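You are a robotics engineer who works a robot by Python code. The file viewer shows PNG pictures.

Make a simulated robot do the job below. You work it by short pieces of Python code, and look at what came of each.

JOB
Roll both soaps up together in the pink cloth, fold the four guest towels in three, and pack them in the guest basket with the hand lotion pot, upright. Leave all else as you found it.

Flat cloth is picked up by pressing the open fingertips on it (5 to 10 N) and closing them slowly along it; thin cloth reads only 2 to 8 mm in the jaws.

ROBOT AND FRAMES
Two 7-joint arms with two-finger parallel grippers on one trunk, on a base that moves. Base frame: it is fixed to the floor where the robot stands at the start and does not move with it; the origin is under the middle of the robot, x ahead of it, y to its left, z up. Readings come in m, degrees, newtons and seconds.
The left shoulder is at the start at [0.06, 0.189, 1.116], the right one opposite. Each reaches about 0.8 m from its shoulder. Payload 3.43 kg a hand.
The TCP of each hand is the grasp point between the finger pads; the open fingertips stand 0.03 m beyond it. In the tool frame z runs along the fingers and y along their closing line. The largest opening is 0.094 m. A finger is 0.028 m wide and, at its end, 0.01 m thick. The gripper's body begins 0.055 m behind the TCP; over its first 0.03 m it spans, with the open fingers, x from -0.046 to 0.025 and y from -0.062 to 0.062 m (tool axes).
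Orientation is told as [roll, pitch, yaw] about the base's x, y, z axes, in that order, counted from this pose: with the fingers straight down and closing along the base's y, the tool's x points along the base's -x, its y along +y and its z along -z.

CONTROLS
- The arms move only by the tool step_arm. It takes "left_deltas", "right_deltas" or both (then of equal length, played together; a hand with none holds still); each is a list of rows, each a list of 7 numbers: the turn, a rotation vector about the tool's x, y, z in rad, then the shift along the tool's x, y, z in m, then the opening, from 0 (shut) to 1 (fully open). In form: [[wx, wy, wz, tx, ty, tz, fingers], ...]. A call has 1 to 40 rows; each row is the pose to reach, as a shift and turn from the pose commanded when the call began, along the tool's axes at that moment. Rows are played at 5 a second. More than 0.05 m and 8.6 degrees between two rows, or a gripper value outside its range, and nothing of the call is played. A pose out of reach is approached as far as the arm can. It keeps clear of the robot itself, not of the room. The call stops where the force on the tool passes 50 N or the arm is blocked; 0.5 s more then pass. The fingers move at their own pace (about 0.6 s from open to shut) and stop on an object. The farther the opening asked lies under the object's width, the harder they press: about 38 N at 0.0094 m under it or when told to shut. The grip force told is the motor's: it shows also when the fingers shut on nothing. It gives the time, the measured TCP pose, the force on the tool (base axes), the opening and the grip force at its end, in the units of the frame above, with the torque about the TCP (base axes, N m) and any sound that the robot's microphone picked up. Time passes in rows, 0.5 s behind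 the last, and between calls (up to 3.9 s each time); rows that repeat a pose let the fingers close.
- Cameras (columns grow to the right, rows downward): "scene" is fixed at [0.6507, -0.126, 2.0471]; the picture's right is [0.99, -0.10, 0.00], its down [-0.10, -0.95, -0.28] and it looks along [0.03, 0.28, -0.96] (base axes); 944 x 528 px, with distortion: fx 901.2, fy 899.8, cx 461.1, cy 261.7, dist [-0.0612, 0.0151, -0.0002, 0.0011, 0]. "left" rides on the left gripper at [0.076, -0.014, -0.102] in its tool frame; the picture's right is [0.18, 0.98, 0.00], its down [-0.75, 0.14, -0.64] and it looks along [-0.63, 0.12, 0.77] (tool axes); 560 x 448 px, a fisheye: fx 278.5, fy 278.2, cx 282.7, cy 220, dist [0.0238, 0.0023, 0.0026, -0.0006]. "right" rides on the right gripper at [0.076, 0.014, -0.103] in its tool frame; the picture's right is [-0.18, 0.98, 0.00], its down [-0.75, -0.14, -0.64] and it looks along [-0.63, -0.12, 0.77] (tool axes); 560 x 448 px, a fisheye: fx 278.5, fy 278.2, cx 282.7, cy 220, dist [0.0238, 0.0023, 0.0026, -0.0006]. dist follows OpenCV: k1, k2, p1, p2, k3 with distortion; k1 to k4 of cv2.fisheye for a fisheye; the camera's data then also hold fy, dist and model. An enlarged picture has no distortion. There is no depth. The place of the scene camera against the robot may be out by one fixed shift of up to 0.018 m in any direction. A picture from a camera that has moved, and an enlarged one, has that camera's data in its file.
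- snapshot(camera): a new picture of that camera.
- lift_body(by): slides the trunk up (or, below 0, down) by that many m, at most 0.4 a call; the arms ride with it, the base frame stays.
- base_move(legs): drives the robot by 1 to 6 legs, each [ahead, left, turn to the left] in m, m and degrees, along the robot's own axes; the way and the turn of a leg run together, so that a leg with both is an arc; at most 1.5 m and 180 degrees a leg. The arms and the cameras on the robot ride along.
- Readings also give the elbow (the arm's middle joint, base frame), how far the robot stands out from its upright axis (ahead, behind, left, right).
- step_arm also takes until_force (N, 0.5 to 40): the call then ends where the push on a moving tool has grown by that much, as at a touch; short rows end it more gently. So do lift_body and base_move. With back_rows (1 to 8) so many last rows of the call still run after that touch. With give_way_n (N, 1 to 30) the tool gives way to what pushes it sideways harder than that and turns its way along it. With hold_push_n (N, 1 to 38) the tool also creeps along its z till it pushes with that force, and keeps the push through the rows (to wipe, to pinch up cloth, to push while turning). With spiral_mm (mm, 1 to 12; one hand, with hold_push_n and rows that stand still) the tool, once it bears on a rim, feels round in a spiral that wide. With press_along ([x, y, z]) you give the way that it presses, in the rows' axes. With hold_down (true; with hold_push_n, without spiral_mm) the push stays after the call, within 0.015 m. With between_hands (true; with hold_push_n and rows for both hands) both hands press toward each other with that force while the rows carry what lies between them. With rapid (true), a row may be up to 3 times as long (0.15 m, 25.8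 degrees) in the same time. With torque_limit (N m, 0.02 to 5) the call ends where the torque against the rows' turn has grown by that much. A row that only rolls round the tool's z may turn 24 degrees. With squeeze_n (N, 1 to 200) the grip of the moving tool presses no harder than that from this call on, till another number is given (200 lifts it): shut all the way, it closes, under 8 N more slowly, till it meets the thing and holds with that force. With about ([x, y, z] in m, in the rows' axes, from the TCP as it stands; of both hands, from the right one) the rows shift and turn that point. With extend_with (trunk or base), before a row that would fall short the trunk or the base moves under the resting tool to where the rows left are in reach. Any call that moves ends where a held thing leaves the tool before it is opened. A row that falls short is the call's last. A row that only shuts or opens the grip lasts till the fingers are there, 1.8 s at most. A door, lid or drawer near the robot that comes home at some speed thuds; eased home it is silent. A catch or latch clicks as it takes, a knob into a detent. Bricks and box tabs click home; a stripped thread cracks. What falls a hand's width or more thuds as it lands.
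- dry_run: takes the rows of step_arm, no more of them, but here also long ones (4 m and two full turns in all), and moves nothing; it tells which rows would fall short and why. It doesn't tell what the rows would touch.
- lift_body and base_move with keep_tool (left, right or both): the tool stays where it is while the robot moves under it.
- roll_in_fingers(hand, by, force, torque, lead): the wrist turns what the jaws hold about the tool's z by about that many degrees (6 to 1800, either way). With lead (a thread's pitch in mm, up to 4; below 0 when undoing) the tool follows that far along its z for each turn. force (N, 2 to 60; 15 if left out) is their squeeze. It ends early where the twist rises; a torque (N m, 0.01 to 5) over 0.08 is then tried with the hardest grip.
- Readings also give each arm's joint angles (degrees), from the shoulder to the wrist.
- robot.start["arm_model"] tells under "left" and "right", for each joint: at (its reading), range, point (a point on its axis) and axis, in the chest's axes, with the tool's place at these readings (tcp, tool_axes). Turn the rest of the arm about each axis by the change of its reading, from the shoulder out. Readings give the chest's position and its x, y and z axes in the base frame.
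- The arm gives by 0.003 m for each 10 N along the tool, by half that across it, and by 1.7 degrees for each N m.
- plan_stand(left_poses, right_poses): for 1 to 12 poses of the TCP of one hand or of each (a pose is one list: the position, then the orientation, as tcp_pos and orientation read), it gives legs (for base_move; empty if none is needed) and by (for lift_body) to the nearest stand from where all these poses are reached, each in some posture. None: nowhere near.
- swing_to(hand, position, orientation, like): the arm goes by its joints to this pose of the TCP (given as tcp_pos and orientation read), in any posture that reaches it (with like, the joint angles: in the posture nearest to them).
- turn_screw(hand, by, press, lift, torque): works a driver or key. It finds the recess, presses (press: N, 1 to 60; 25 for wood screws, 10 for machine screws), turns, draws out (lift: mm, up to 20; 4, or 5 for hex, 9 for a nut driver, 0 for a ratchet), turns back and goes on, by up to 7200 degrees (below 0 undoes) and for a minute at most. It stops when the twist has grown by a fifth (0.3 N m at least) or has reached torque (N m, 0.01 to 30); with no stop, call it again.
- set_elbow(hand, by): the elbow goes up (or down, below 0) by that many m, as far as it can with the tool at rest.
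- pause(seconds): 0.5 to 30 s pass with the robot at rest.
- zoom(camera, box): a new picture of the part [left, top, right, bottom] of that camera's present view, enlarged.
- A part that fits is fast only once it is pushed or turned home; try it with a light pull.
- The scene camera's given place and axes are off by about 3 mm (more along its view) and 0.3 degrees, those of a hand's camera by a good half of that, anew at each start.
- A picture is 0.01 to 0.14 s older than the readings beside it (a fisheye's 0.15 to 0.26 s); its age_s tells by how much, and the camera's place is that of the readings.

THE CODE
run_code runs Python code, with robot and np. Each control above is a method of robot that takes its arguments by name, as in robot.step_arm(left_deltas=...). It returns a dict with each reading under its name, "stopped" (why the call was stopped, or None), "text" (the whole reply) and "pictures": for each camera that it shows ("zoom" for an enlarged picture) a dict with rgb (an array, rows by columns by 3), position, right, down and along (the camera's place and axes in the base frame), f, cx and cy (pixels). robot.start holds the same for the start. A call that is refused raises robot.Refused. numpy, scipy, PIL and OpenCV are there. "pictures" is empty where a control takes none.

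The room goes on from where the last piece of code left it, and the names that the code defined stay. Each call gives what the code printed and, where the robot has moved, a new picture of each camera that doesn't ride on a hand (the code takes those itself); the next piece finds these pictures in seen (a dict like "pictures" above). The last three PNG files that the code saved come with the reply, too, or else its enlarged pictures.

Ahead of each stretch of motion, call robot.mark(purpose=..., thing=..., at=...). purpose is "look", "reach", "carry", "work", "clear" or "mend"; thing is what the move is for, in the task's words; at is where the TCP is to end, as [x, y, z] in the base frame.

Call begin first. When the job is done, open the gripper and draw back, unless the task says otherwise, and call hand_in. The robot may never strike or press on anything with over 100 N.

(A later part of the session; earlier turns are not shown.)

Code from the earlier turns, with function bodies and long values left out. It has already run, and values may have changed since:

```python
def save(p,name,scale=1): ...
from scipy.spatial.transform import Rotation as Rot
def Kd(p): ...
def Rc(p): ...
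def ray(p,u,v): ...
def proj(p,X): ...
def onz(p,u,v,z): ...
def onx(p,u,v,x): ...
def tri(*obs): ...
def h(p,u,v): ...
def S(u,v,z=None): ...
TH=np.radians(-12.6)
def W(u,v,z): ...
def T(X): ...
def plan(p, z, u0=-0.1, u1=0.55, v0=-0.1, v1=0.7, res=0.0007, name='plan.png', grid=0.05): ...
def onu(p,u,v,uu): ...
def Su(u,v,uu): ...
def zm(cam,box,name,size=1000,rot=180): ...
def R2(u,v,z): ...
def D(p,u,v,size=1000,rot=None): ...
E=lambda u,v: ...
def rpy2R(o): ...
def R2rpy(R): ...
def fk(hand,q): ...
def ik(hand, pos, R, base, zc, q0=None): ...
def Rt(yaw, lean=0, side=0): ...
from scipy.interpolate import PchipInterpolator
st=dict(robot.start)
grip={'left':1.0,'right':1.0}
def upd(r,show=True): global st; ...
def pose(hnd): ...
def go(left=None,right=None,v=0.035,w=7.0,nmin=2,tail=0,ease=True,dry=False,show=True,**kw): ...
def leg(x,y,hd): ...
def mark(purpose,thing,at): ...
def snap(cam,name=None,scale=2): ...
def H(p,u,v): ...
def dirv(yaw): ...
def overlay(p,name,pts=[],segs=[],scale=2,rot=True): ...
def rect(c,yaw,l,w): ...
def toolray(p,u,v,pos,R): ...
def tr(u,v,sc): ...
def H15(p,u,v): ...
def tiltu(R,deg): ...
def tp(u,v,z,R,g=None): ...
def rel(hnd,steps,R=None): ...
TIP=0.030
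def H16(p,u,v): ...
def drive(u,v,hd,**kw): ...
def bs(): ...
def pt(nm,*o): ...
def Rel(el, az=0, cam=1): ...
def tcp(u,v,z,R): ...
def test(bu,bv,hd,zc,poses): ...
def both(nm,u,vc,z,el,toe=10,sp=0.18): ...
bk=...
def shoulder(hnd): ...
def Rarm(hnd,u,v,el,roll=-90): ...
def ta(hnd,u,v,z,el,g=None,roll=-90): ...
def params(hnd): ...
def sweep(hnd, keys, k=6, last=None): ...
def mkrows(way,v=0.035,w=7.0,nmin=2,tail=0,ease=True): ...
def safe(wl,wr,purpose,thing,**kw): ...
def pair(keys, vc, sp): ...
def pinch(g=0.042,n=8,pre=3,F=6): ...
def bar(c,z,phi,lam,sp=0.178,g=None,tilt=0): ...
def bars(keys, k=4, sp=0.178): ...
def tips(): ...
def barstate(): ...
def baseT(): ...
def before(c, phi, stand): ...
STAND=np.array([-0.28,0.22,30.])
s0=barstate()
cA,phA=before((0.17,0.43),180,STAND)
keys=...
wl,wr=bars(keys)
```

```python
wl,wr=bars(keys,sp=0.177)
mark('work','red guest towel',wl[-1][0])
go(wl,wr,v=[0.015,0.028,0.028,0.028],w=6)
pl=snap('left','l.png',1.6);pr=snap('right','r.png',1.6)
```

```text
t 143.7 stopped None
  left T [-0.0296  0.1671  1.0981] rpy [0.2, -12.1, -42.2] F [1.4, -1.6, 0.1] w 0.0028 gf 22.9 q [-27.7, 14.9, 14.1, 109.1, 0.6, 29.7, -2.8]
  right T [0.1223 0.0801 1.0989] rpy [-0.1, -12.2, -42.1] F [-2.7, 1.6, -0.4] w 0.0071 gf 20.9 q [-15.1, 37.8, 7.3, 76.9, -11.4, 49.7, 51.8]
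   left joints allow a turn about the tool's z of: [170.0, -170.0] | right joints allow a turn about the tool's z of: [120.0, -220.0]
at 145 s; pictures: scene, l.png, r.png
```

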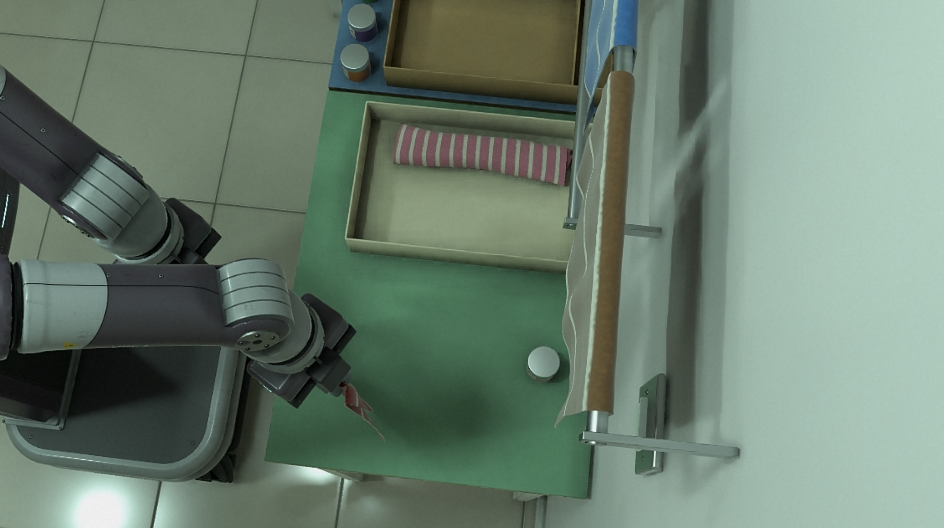

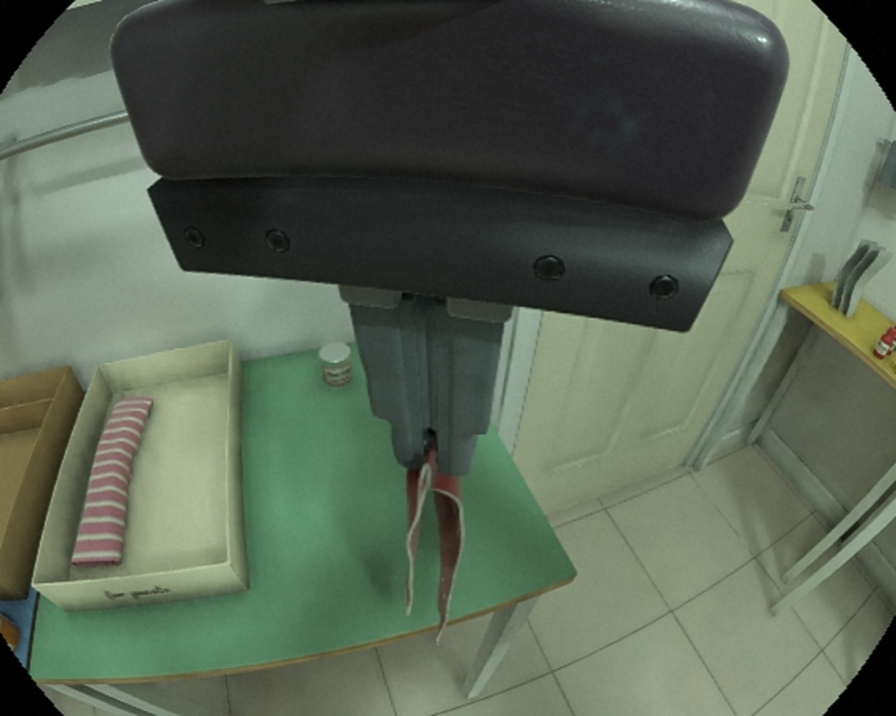

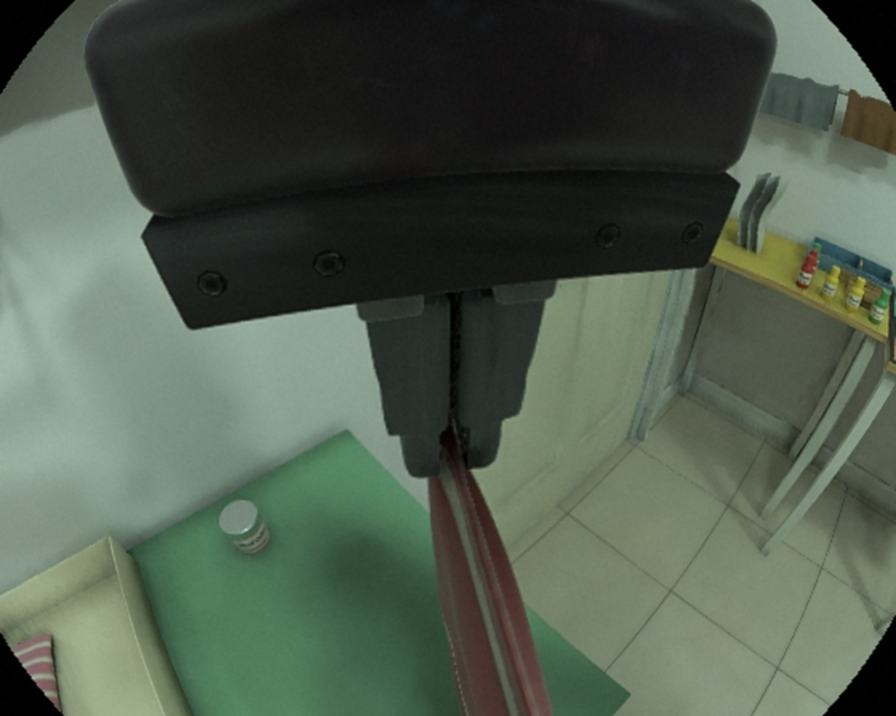

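```python
mark('carry','red guest towel',W(0.2,0.43,1.03))
drive(*STAND)
print(barstate())
pl=snap('left');pr=snap('right')
overlay(pl,'l.png',[],bk(0.833)+bk(0.783,0.005));overlay(pr,'r.png',[],bk(0.833)+bk(0.783,0.005))
```

```text
t 147.6 stopped None
  left T [0.075  0.43   1.0983] rpy [0.2, -12.1, -12.8] F [0.8, -0.9, 0.2] w 0.0028 gf 23.5 q [-27.7, 14.8, 14.1, 109.2, 0.6, 29.7, -2.9]
  right T [0.2507 0.4292 1.0991] rpy [0.0, -12.2, -12.7] F [-1.9, -0.3, -0.2] w 0.0025 gf 21.8 q [-15.1, 37.9, 7.3, 76.8, -11.3, 49.8, 51.8]
base T [-0.2807  0.2218] hd 30.1 chest z 1.2017
[np.float64(0.169156672799833), np.float64(0.42963261139892217), np.float64(1.0693721023891807), np.float64(179.71174136655705), np.float64(0.17575705483404133)]
at 148 s; pictures: scene, l.png, r.png
```

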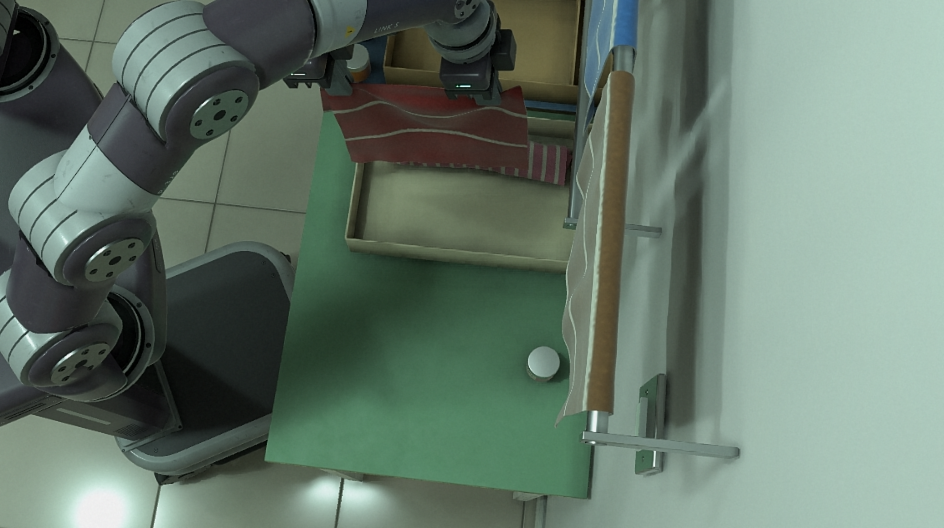

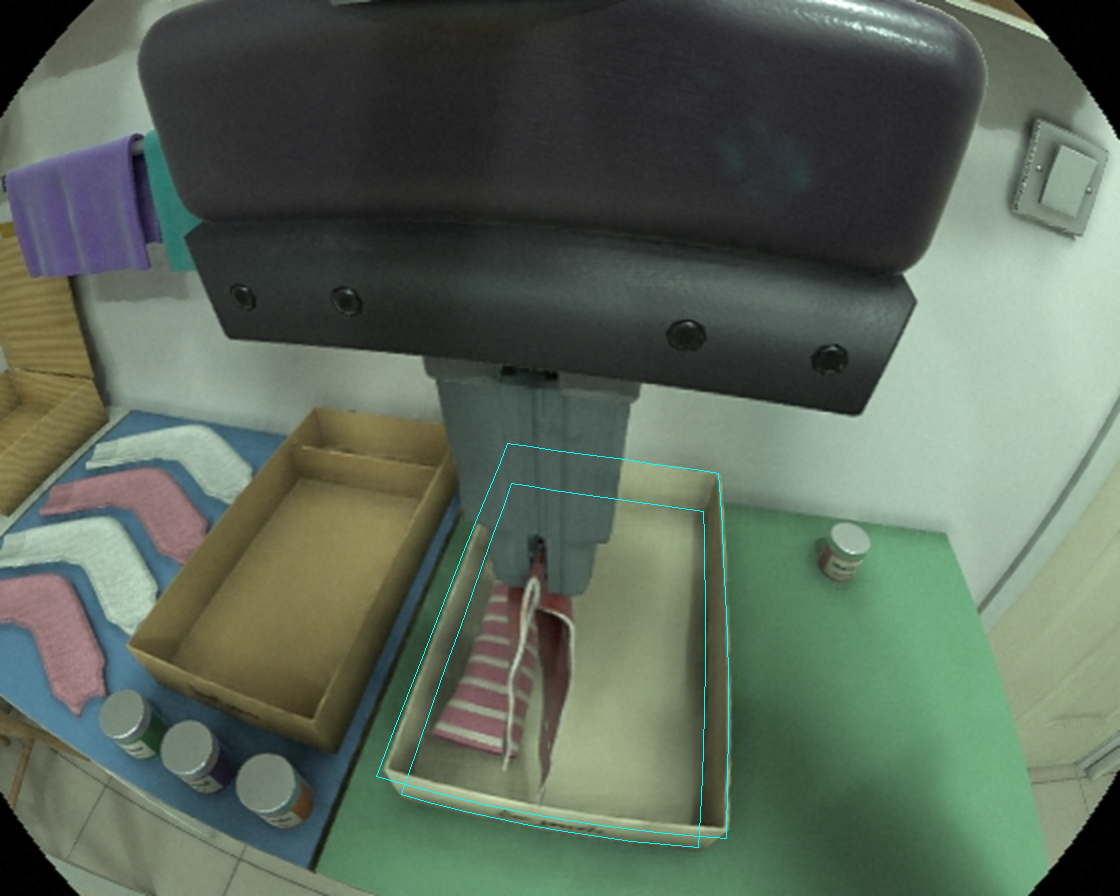

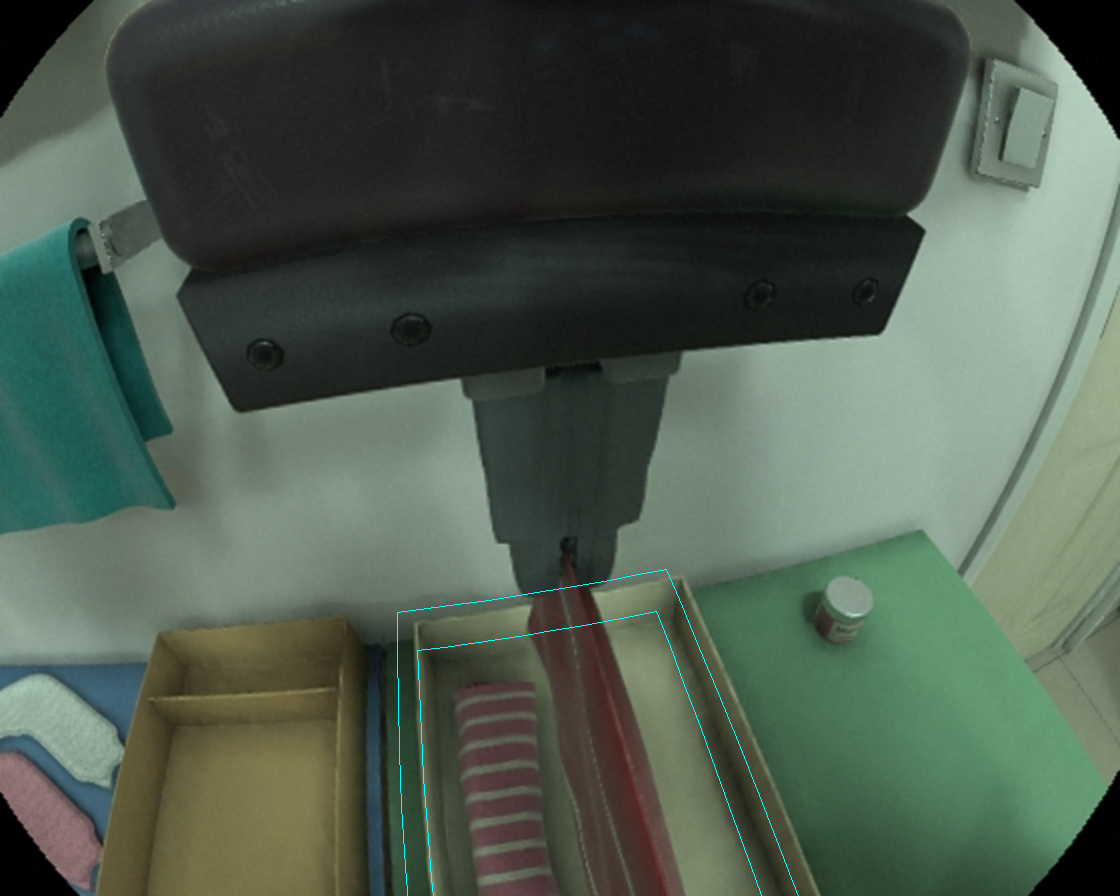

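```python
zs=zm('scene',[300,60,580,220],'z3.png',1400)
print('L near corners',T(onz(*H(pl,386,769),0.833)),T(onz(*H(pl,726,832),0.833)),'R far',T(onz(*H(pr,414,622),0.833)),T(onz(*H(pr,682,578),0.833)))
print('L roll side',T(onz(*H(pl,518,758),0.795)),'R roll side',T(onz(*H(pr,535,690),0.795)),T(onz(*H(pr,548,860),0.795)))
```

```text
L near corners [0.079  0.5281 0.833 ] [0.0766 0.3136 0.833 ] R far [0.4157 0.5191 0.833 ] [0.4147 0.3041 0.833 ]
L roll side [0.1218 0.4523 0.795 ] R roll side [0.3618 0.4352 0.795 ] [0.2307 0.4486 0.795 ]
at 151 s; pictures: z3.png
```

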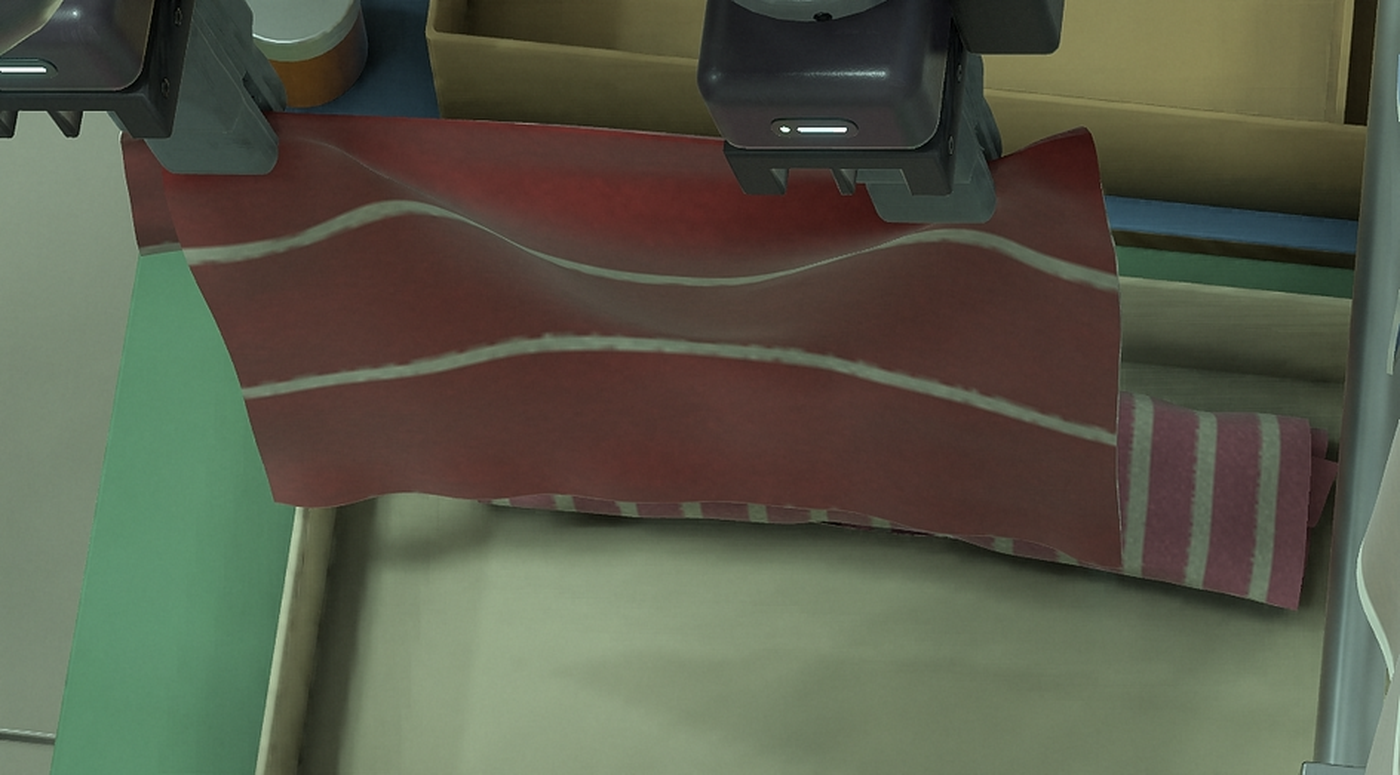

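```python
E=lambda u,v:D(zs,u,v,1400)
for z in (0.85,0.865): print(z,'bottom',T(onz(*E(275,501),z)),T(onz(*E(700,502),z)),T(onz(*E(1122,570),z)))
print('left tip outer',T(onz(*E(218,173),1.066)),'right tip outer',T(onz(*E(938,222),1.066)),'told',tips())
print('top corners',T(onz(*E(122,140),1.08)),T(onz(*E(1088,128),1.08)))
```

```text
0.85 bottom [0.068  0.4237 0.85  ] [0.1937 0.4384 0.85  ] [0.3205 0.4317 0.85  ]
0.865 bottom [0.0707 0.4178 0.865 ] [0.1948 0.4322 0.865 ] [0.32   0.4256 0.865 ]
left tip outer [0.0793 0.423  1.066 ] right tip outer [0.2592 0.431  1.066 ] told [array([0.0813, 0.4301, 1.069 ]), array([0.257 , 0.4292, 1.0698])]
top corners [0.0573 0.4223 1.08  ] [0.2936 0.4538 1.08  ]
at 151 s; pictures: none, as the robot has not moved
```

```python
b=baseT()
for zc in (1.2,1.25):
  print(zc)
  test(b[0],b[1],b[2],zc,[('z%.2f l%d'%(z,l),'right',tcp(0.287,v,z,Rt(0,l)),Rt(0,l)) for z,v,l in ((1.0,0.43,4),(1.0,0.43,7),(0.9,0.32,0),(0.9,0.32,3),(0.80,0.415,0),(0.80,0.415,3))])
```

```text
1.2
  z1.00 l4     right err 0.0 margin 0 [-10.  57.  -1.  66.  -3.  55.  42.]
  z1.00 l7     right err 0.0 margin 4 [-11.  54.   2.  69.  -6.  51.  45.]
  z0.90 l0     right err 0.0 margin 18 [ 1. 57.  6. 80. -0. 37. 29.]
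  z0.90 l3     right err 0.0 margin 22 [ 1. 55.  8. 82. -3. 33. 32.]
  z0.80 l0     right err 0.0 margin 10 [-8. 83.  2. 51. -0. 45. 38.]
  z0.80 l3     right err 0.0 margin 15 [-9. 80.  4. 54. -3. 40. 41.]
1.25
  z1.00 l4     right err 0.0 margin 5 [-10.  61.   2.  65.  -3.  50.  42.]
  z1.00 l7     right err 0.0 margin 10 [-11.  58.   3.  68.  -6.  45.  45.]
  z0.90 l0     right err 0.0 margin 21 [ 1. 64.  7. 76. -0. 34. 29.]
  z0.90 l3     right err 0.0 margin 26 [ 1. 61.  9. 78. -3. 29. 32.]
  z0.80 l0     right err 0.0 margin 9 [-8. 94. -1. 41. -0. 46. 38.]
  z0.80 l3     right err 0.0 margin 15 [-9. 90.  2. 45. -3. 40. 41.]
at 151 s; pictures: none, as the robot has not moved
```

```python
DV=0.0085;PH=177.1
s0=barstate()
keys=[(s0[0],s0[1],s0[2],s0[3],12,0),(0.194,0.448-DV,1.035,PH,9.5,0),(0.196,0.448-DV,1.0,PH,7,0),(0.198,0.430-DV,0.975,PH,5.5,0),(0.202,0.388-DV,0.934,PH,2.5,0),(0.205,0.342-DV,0.897,PH,0,0)]
wl,wr=bars(keys,sp=0.175)
safe(wl,wr,'work','red guest towel',v=[0.018,0.014,0.014,0.016,0.016],w=4)
pl=snap('left','l.png');zl=zm('left',[170,20,370,220],'z1.png',900);zs=zm('scene',[330,100,600,280],'z3.png',1300)
```

```text
17 rows; every row is in reach
t 154.5 stopped None
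  left T [0.1191 0.337  0.9265] rpy [0.1, 0.0, -15.3] F [2.3, -0.3, 0.3] w 0.0028 gf 23.3 q [-40.0, 48.1, 16.3, 84.2, -0.3, 31.3, 7.6]
  right T [0.2924 0.3289 0.9257] rpy [0.1, -0.1, -15.7] F [-2.3, 0.6, -0.1] w 0.0025 gf 21.4 q [0.4, 54.5, 14.2, 71.9, 0.0, 39.2, 32.7]
   left joints allow a turn about the tool's z of: [180.0, -160.0] | right joints allow a turn about the tool's z of: [140.0, -200.0]
at 155 s; pictures: scene, l.png, z1.png, z3.png
```

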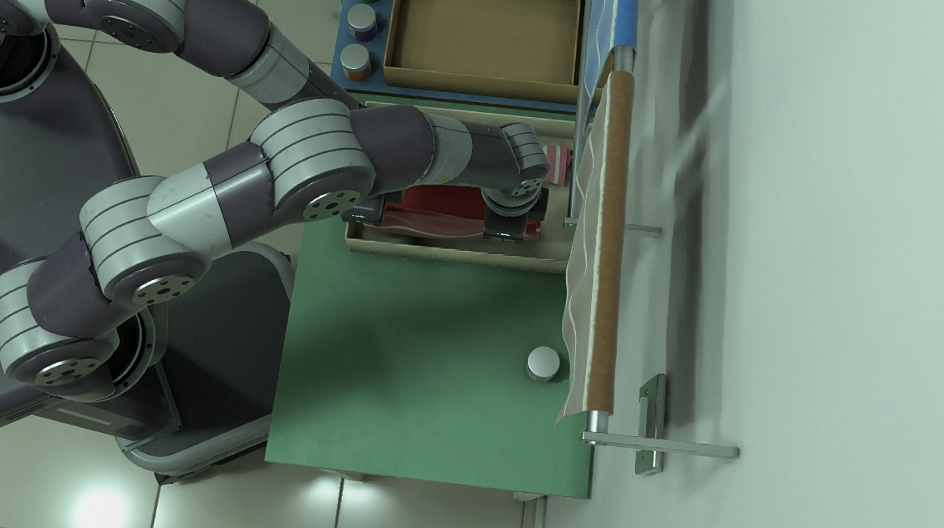

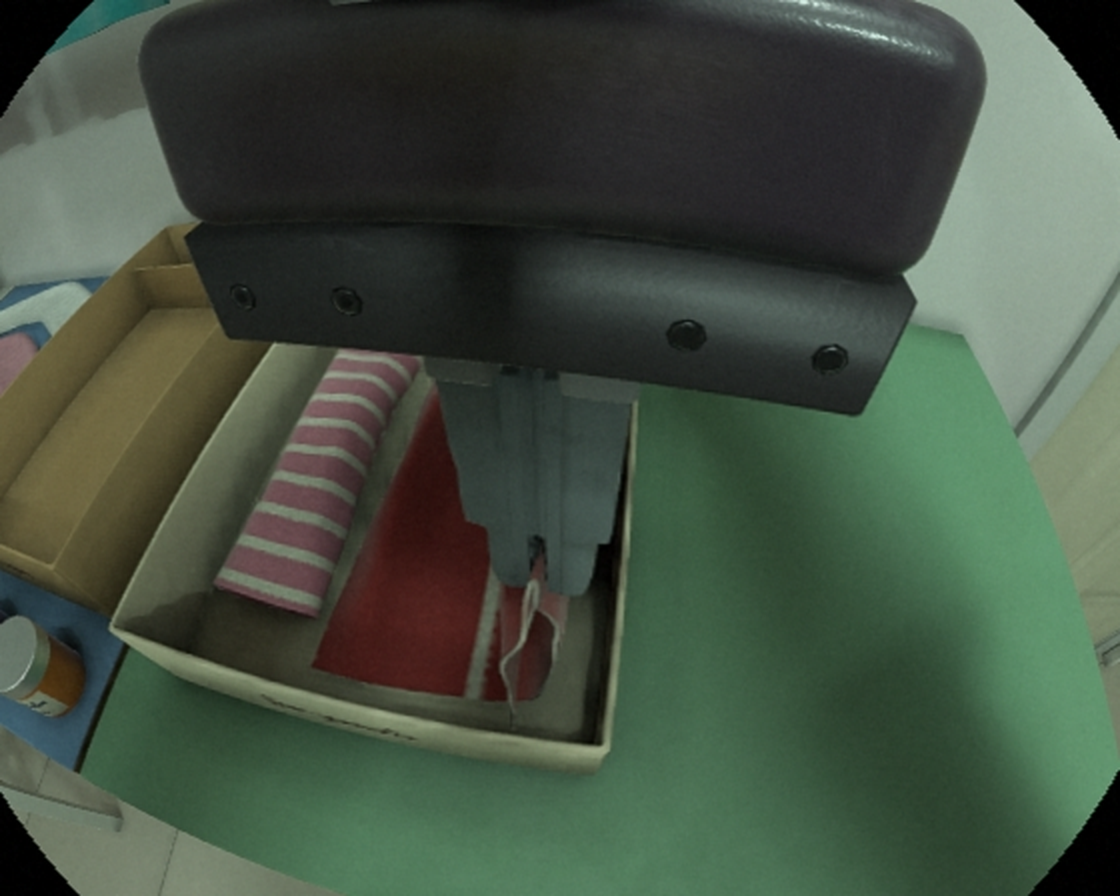

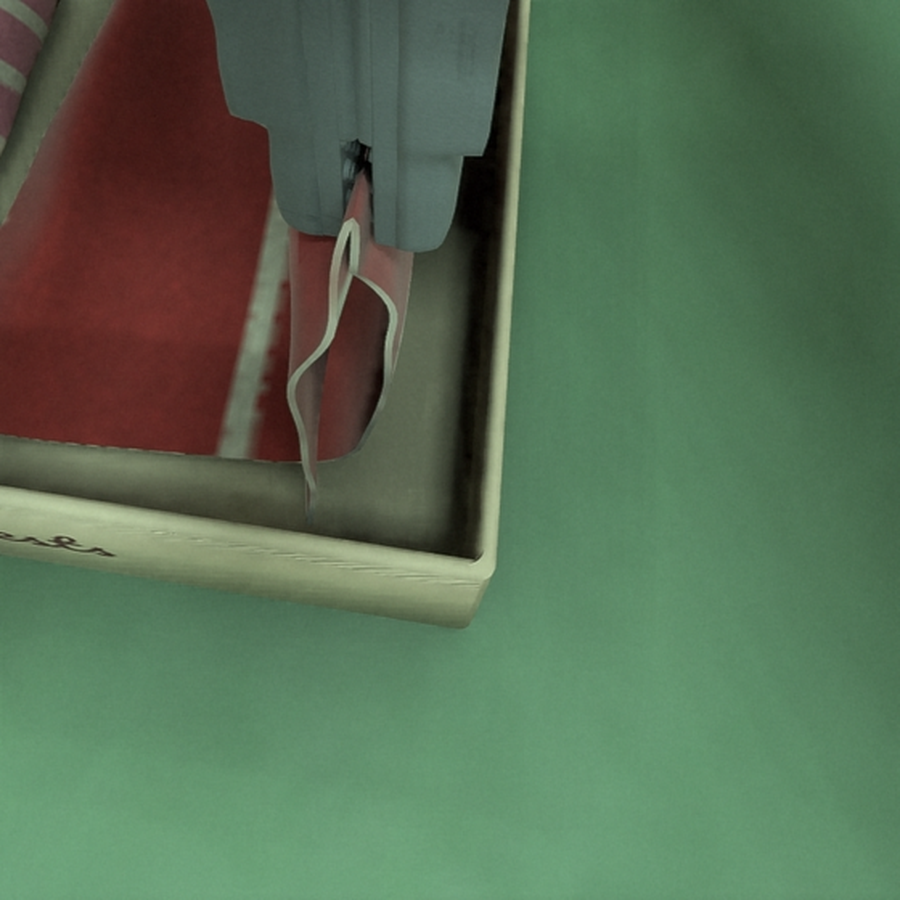

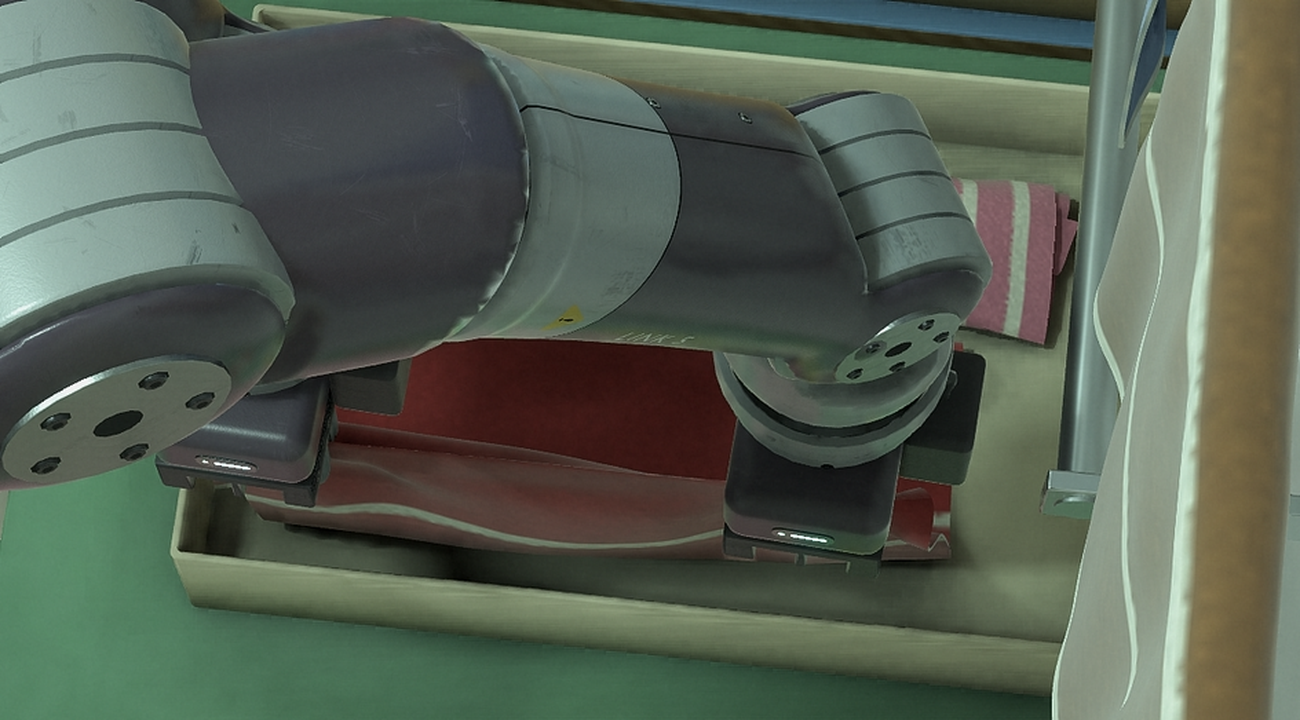

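```python
pr=snap('right','r.png')
for nm,q in dict(corner=(312,665),edge=(385,495),edge2=(438,388),stripeA=(465,696),stripeB=(483,698),bend=(532,699),roll=(318,613),wall=(585,735)).items(): print(nm,T(onz(*H(pl,*q),0.786)))
for z in (0.80,0.81,0.82): print('C corner',T(onz(*H(pl,512,726),z)))
print('pleat top',T(onz(*H(pl,532,582),0.912)))
print('scene far A corner',T(onz(*D(zs,961,345,1300),0.785)),'bend far',T(onz(*D(zs,951,558,1300),0.80)),'bend near',T(onz(*D(zs,288,525,1300),0.79)))
```

```text
corner [0.1003 0.4485 0.786 ]
edge [0.2019 0.4422 0.786 ]
edge2 [0.2889 0.4356 0.786 ]
stripeA [0.1011 0.3735 0.786 ]
stripeB [0.1016 0.3654 0.786 ]
bend [0.1046 0.3442 0.786 ]
roll [0.1268 0.4547 0.786 ]
wall [0.0915 0.3195 0.786 ]
C corner [0.0883 0.3493 0.8   ]
C corner [0.0862 0.3483 0.81  ]
C corner [0.0842 0.3473 0.82  ]
pleat top [0.0995 0.3389 0.912 ]
scene far A corner [0.347  0.4468 0.785 ] bend far [0.3504 0.3577 0.8   ] bend near [0.1069 0.3448 0.79  ]
at 155 s; pictures: r.png
```

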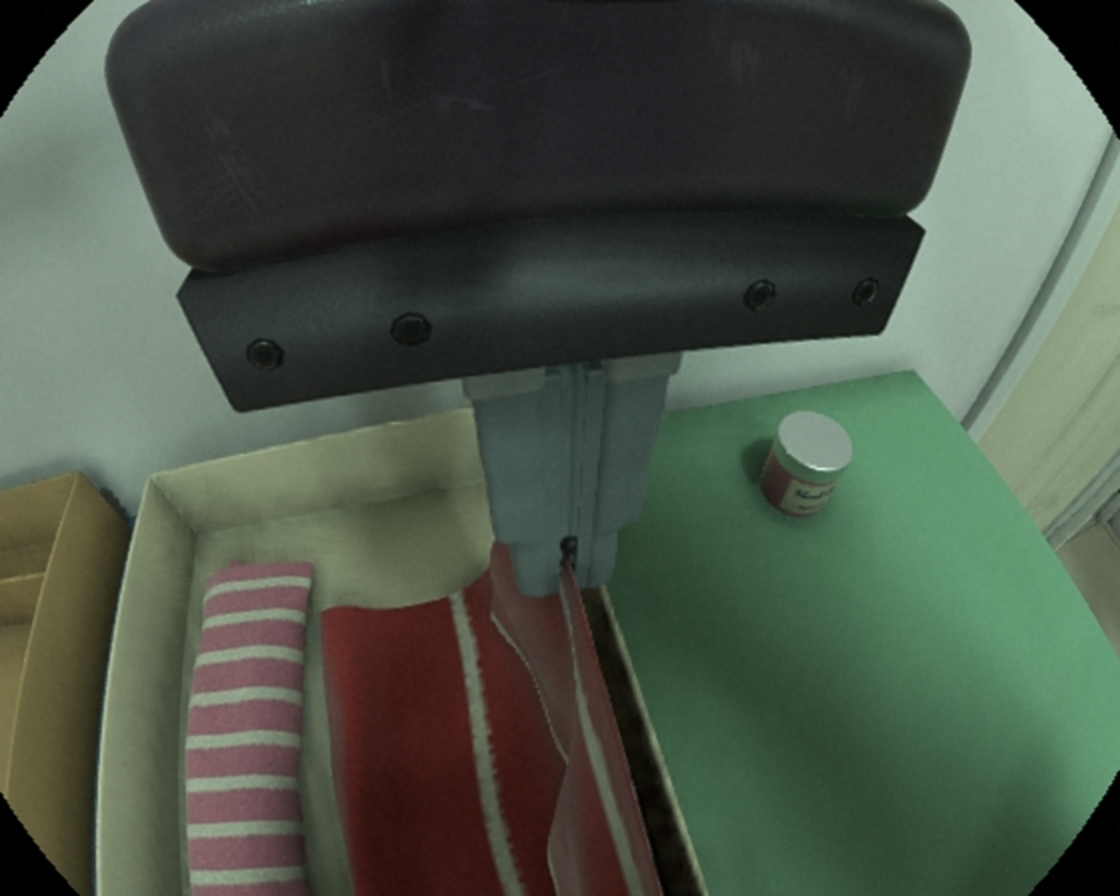

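```python
s0=barstate()
keys=[(s0[0],s0[1],s0[2],s0[3],0,0),(0.207,0.336-DV,0.887,PH,0,0),(0.208,0.346-DV,0.872,PH,0,0),(0.208,0.364-DV,0.856,PH,0,0),(0.208,0.392-DV,0.836,PH,0,0)]
wl,wr=bars(keys,sp=0.174)
safe(wl,wr,'work','red guest towel',v=0.01,w=4)
zl=zm('left',[170,20,370,220],'z1.png',900);zr=zm('right',[190,0,430,240],'z2.png',900)
```

```text
11 rows; every row is in reach
t 157.9 stopped None
  left T [0.1205 0.388  0.8666] rpy [0.1, -0.1, -15.9] F [2.2, -0.6, 0.6] w 0.0028 gf 23.3 q [-33.5, 55.7, 18.5, 80.1, -0.4, 25.5, 0.6]
  right T [0.2946 0.3791 0.8661] rpy [-0.1, 0.2, -15.3] F [-2.4, 0.7, -0.1] w 0.0025 gf 21.7 q [-4.3, 69.4, 10.7, 57.9, 0.1, 42.1, 36.9]
   left joints allow a turn about the tool's z of: [170.0, -170.0] | right joints allow a turn about the tool's z of: [130.0, -210.0]
at 158 s; pictures: scene, z1.png, z2.png
```

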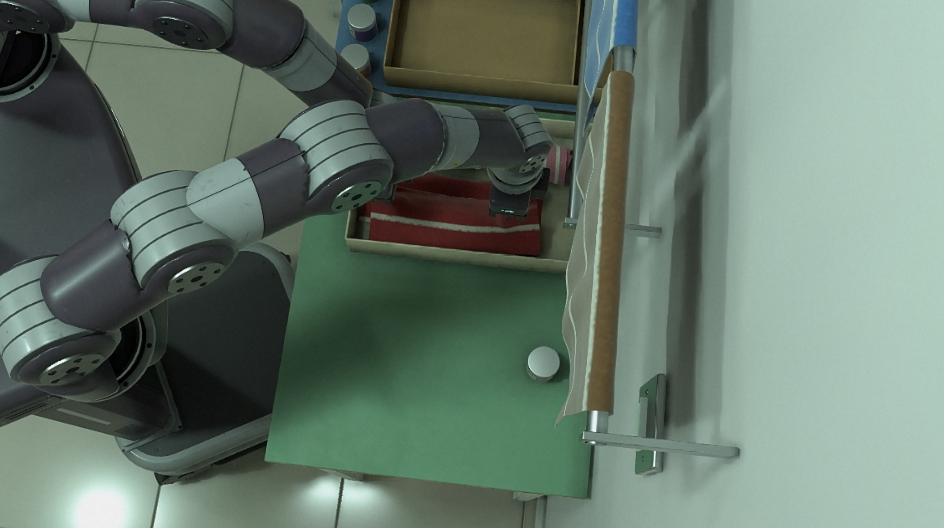

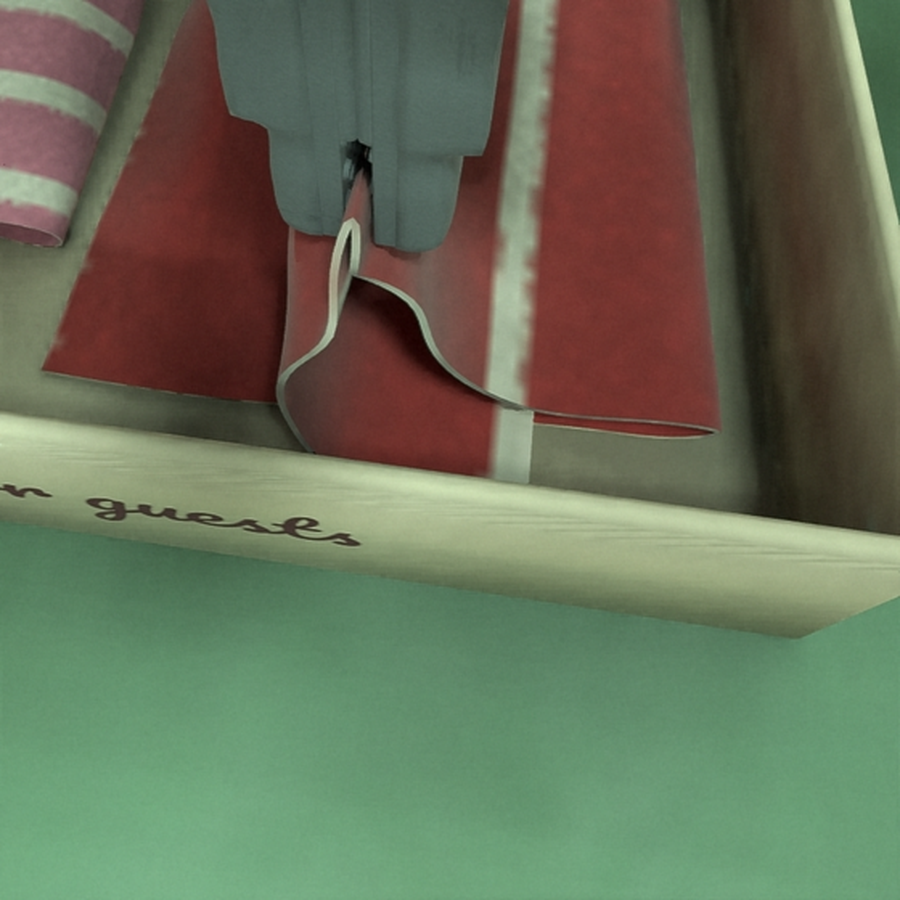

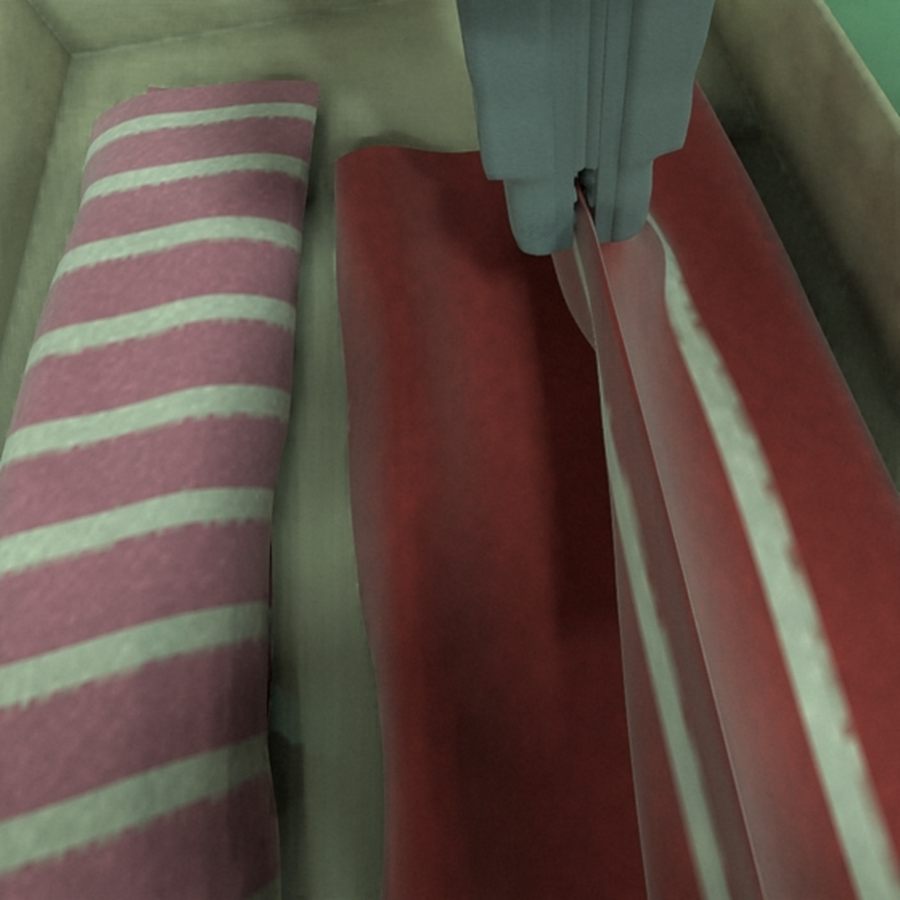

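```python
for nm,q,z in (('C tip',(532,450),0.788),('fold1',(720,432),0.788),('A corner',(43,370),0.786),('B stripe',(532,410),0.79),('wall',(760,480),0.784)): print(nm,T(onz(*D(zl,*q,900),z)))
for nm,q,z in (('fold1 far',(700,90),0.79),('fold1 mid',(880,460),0.79),('A far',(336,158),0.786),('roll',(305,200),0.79)): print(nm,T(onz(*D(zr,*q,900),z)))
print(tips())
```

```text
C tip [0.0956 0.3594 0.788 ]
fold1 [0.1028 0.3269 0.788 ]
A corner [0.0986 0.4492 0.786 ]
B stripe [0.1016 0.3599 0.79  ]
wall [0.0969 0.3196 0.784 ]
fold1 far [0.3441 0.3261 0.79  ]
fold1 mid [0.2406 0.3224 0.79  ]
A far [0.3475 0.4339 0.786 ]
roll [0.3332 0.4417 0.79  ]
[array([0.1206, 0.3881, 0.8366]), array([0.2945, 0.379 , 0.8361])]
at 158 s; pictures: none, as the robot has not moved
```

```python
s0=barstate()
keys=[(s0[0],s0[1],s0[2],s0[3],0,0),(0.2085,0.412,0.825,PH,1,4),(0.209,0.430,0.808,PH,2,8)]
wl,wr=bars(keys,sp=0.173)
safe(wl,wr,'work','red guest towel',v=0.009,w=3)
zl=zm('left',[170,20,370,220],'z1.png',900);zr=zm('right',[190,0,430,240],'z2.png',900)
```

```text
9 rows; right hand would fall short: row 8, 9 (row 8: joint 6 at its end (1 is at the shoulder); short by 0.007 m and 1.0 degrees; no clear posture reaches the last pose from here; it does with the base 0.071 m ahead and 0.071 to the left; it does with the tool turned by [14.0, -4.0, 1.0] degrees about the base axes; with extend_with the robot looks for a place from which the rows are in reach)
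Traceback (most recent call last):
  File "code84", line 5, in <module>
    safe(wl,wr,'work','red guest towel',v=0.009,w=3)
    ~~~~^^^^^^^^^^^^^^^^^^^^^^^^^^^^^^^^^^^^^^^^^^^^
  File "code62", line 54, in safe
    if 'every row is in reach' not in r['text']: raise RuntimeError('dry run falls short')
                                                 ^^^^^^^^^^^^^^^^^^^^^^^^^^^^^^^^^^^^^^^^^
RuntimeError: dry run falls short
at 158 s; pictures: scene
```

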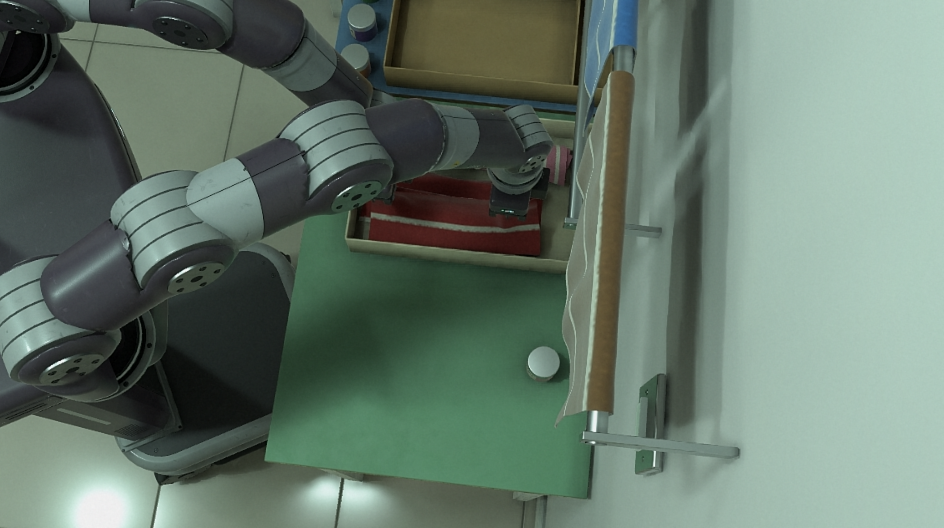

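```python
keys=[(s0[0],s0[1],s0[2],s0[3],0,0),(0.2085,0.412,0.825,PH,0.5,0),(0.209,0.430,0.808,PH,1,0)]
wl,wr=bars(keys,sp=0.173)
safe(wl,wr,'work','red guest towel',v=0.009,w=3)
zl=zm('left',[170,20,370,220],'z1.png',900);zr=zm('right',[190,0,430,240],'z2.png',900)
```

```text
8 rows; every row is in reach
t 160.2 stopped None
  left T [0.1218 0.4343 0.8371] rpy [-0.3, -0.6, -15.4] F [1.2, -0.4, 0.3] w 0.0028 gf 23.1 q [-27.3, 60.1, 19.1, 77.0, 0.9, 23.1, -6.3]
  right T [0.2949 0.4255 0.8386] rpy [-0.1, -0.9, -15.4] F [-1.0, 0.3, 0.0] w 0.0025 gf 21.3 q [-8.6, 81.6, 5.3, 44.8, -0.9, 47.6, 41.9]
   left joints allow a turn about the tool's z of: [160.0, -170.0] | right joints allow a turn about the tool's z of: [130.0, -210.0]
at 160 s; pictures: scene, z1.png, z2.png
```

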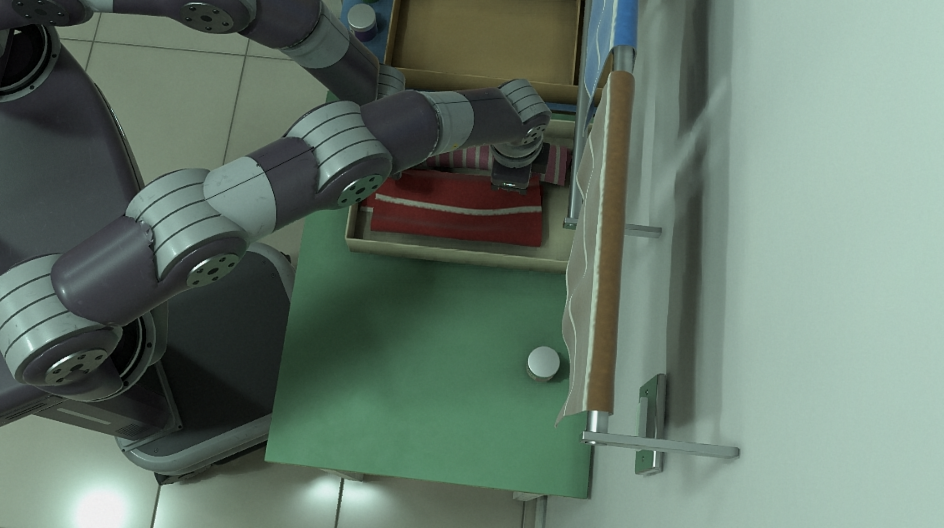

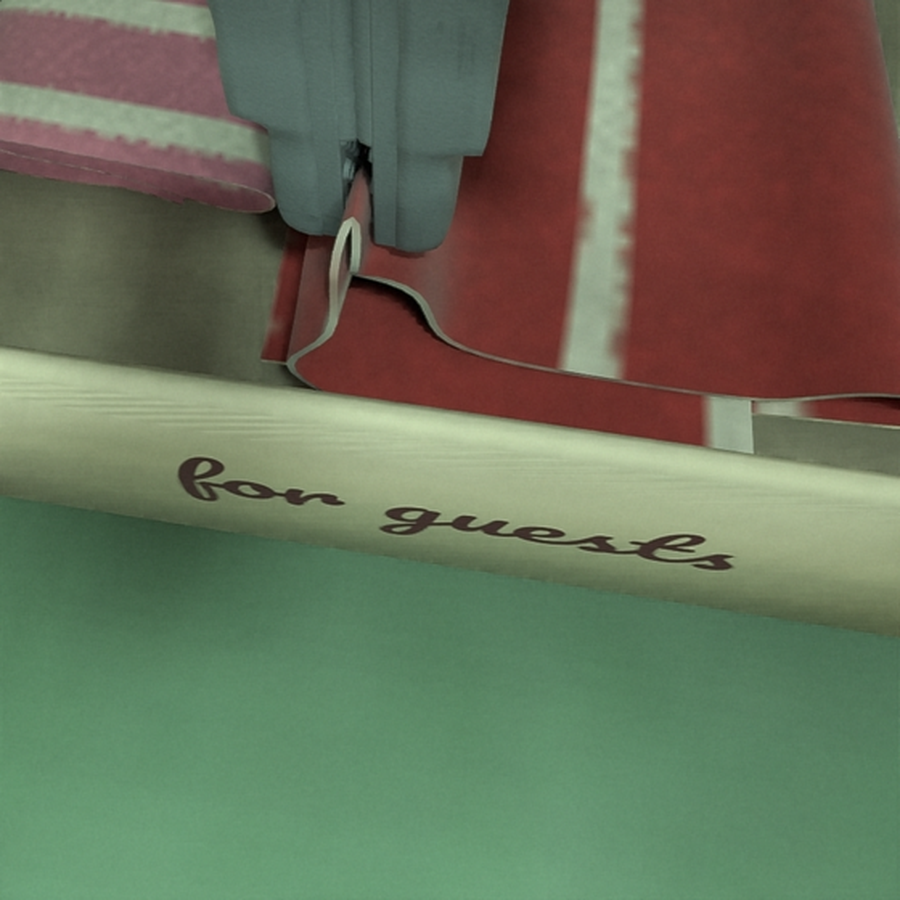

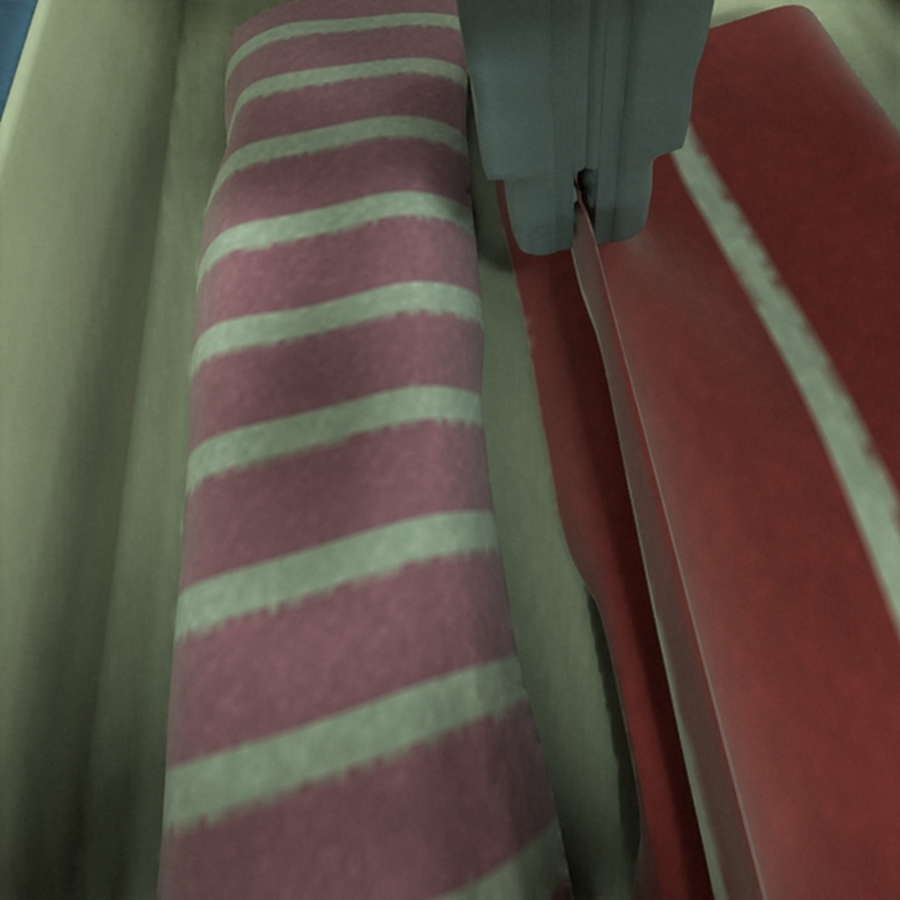

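```python
pl=snap('left','l.png')
for nm,q,z in (('C tip',(753,425),0.788),('A corner',(262,359),0.786),('B stripe',(620,378),0.79),('C bulge',(288,365),0.795)): print(nm,T(onz(*D(zl,*q,900),z)))
zs=zm('scene',[330,100,600,280],'z3.png',1300)
```

```text
C tip [0.0968 0.3756 0.788 ]
A corner [0.097  0.4498 0.786 ]
B stripe [0.1002 0.3954 0.79  ]
C bulge [0.0935 0.4443 0.795 ]
at 160 s; pictures: l.png, z3.png
```

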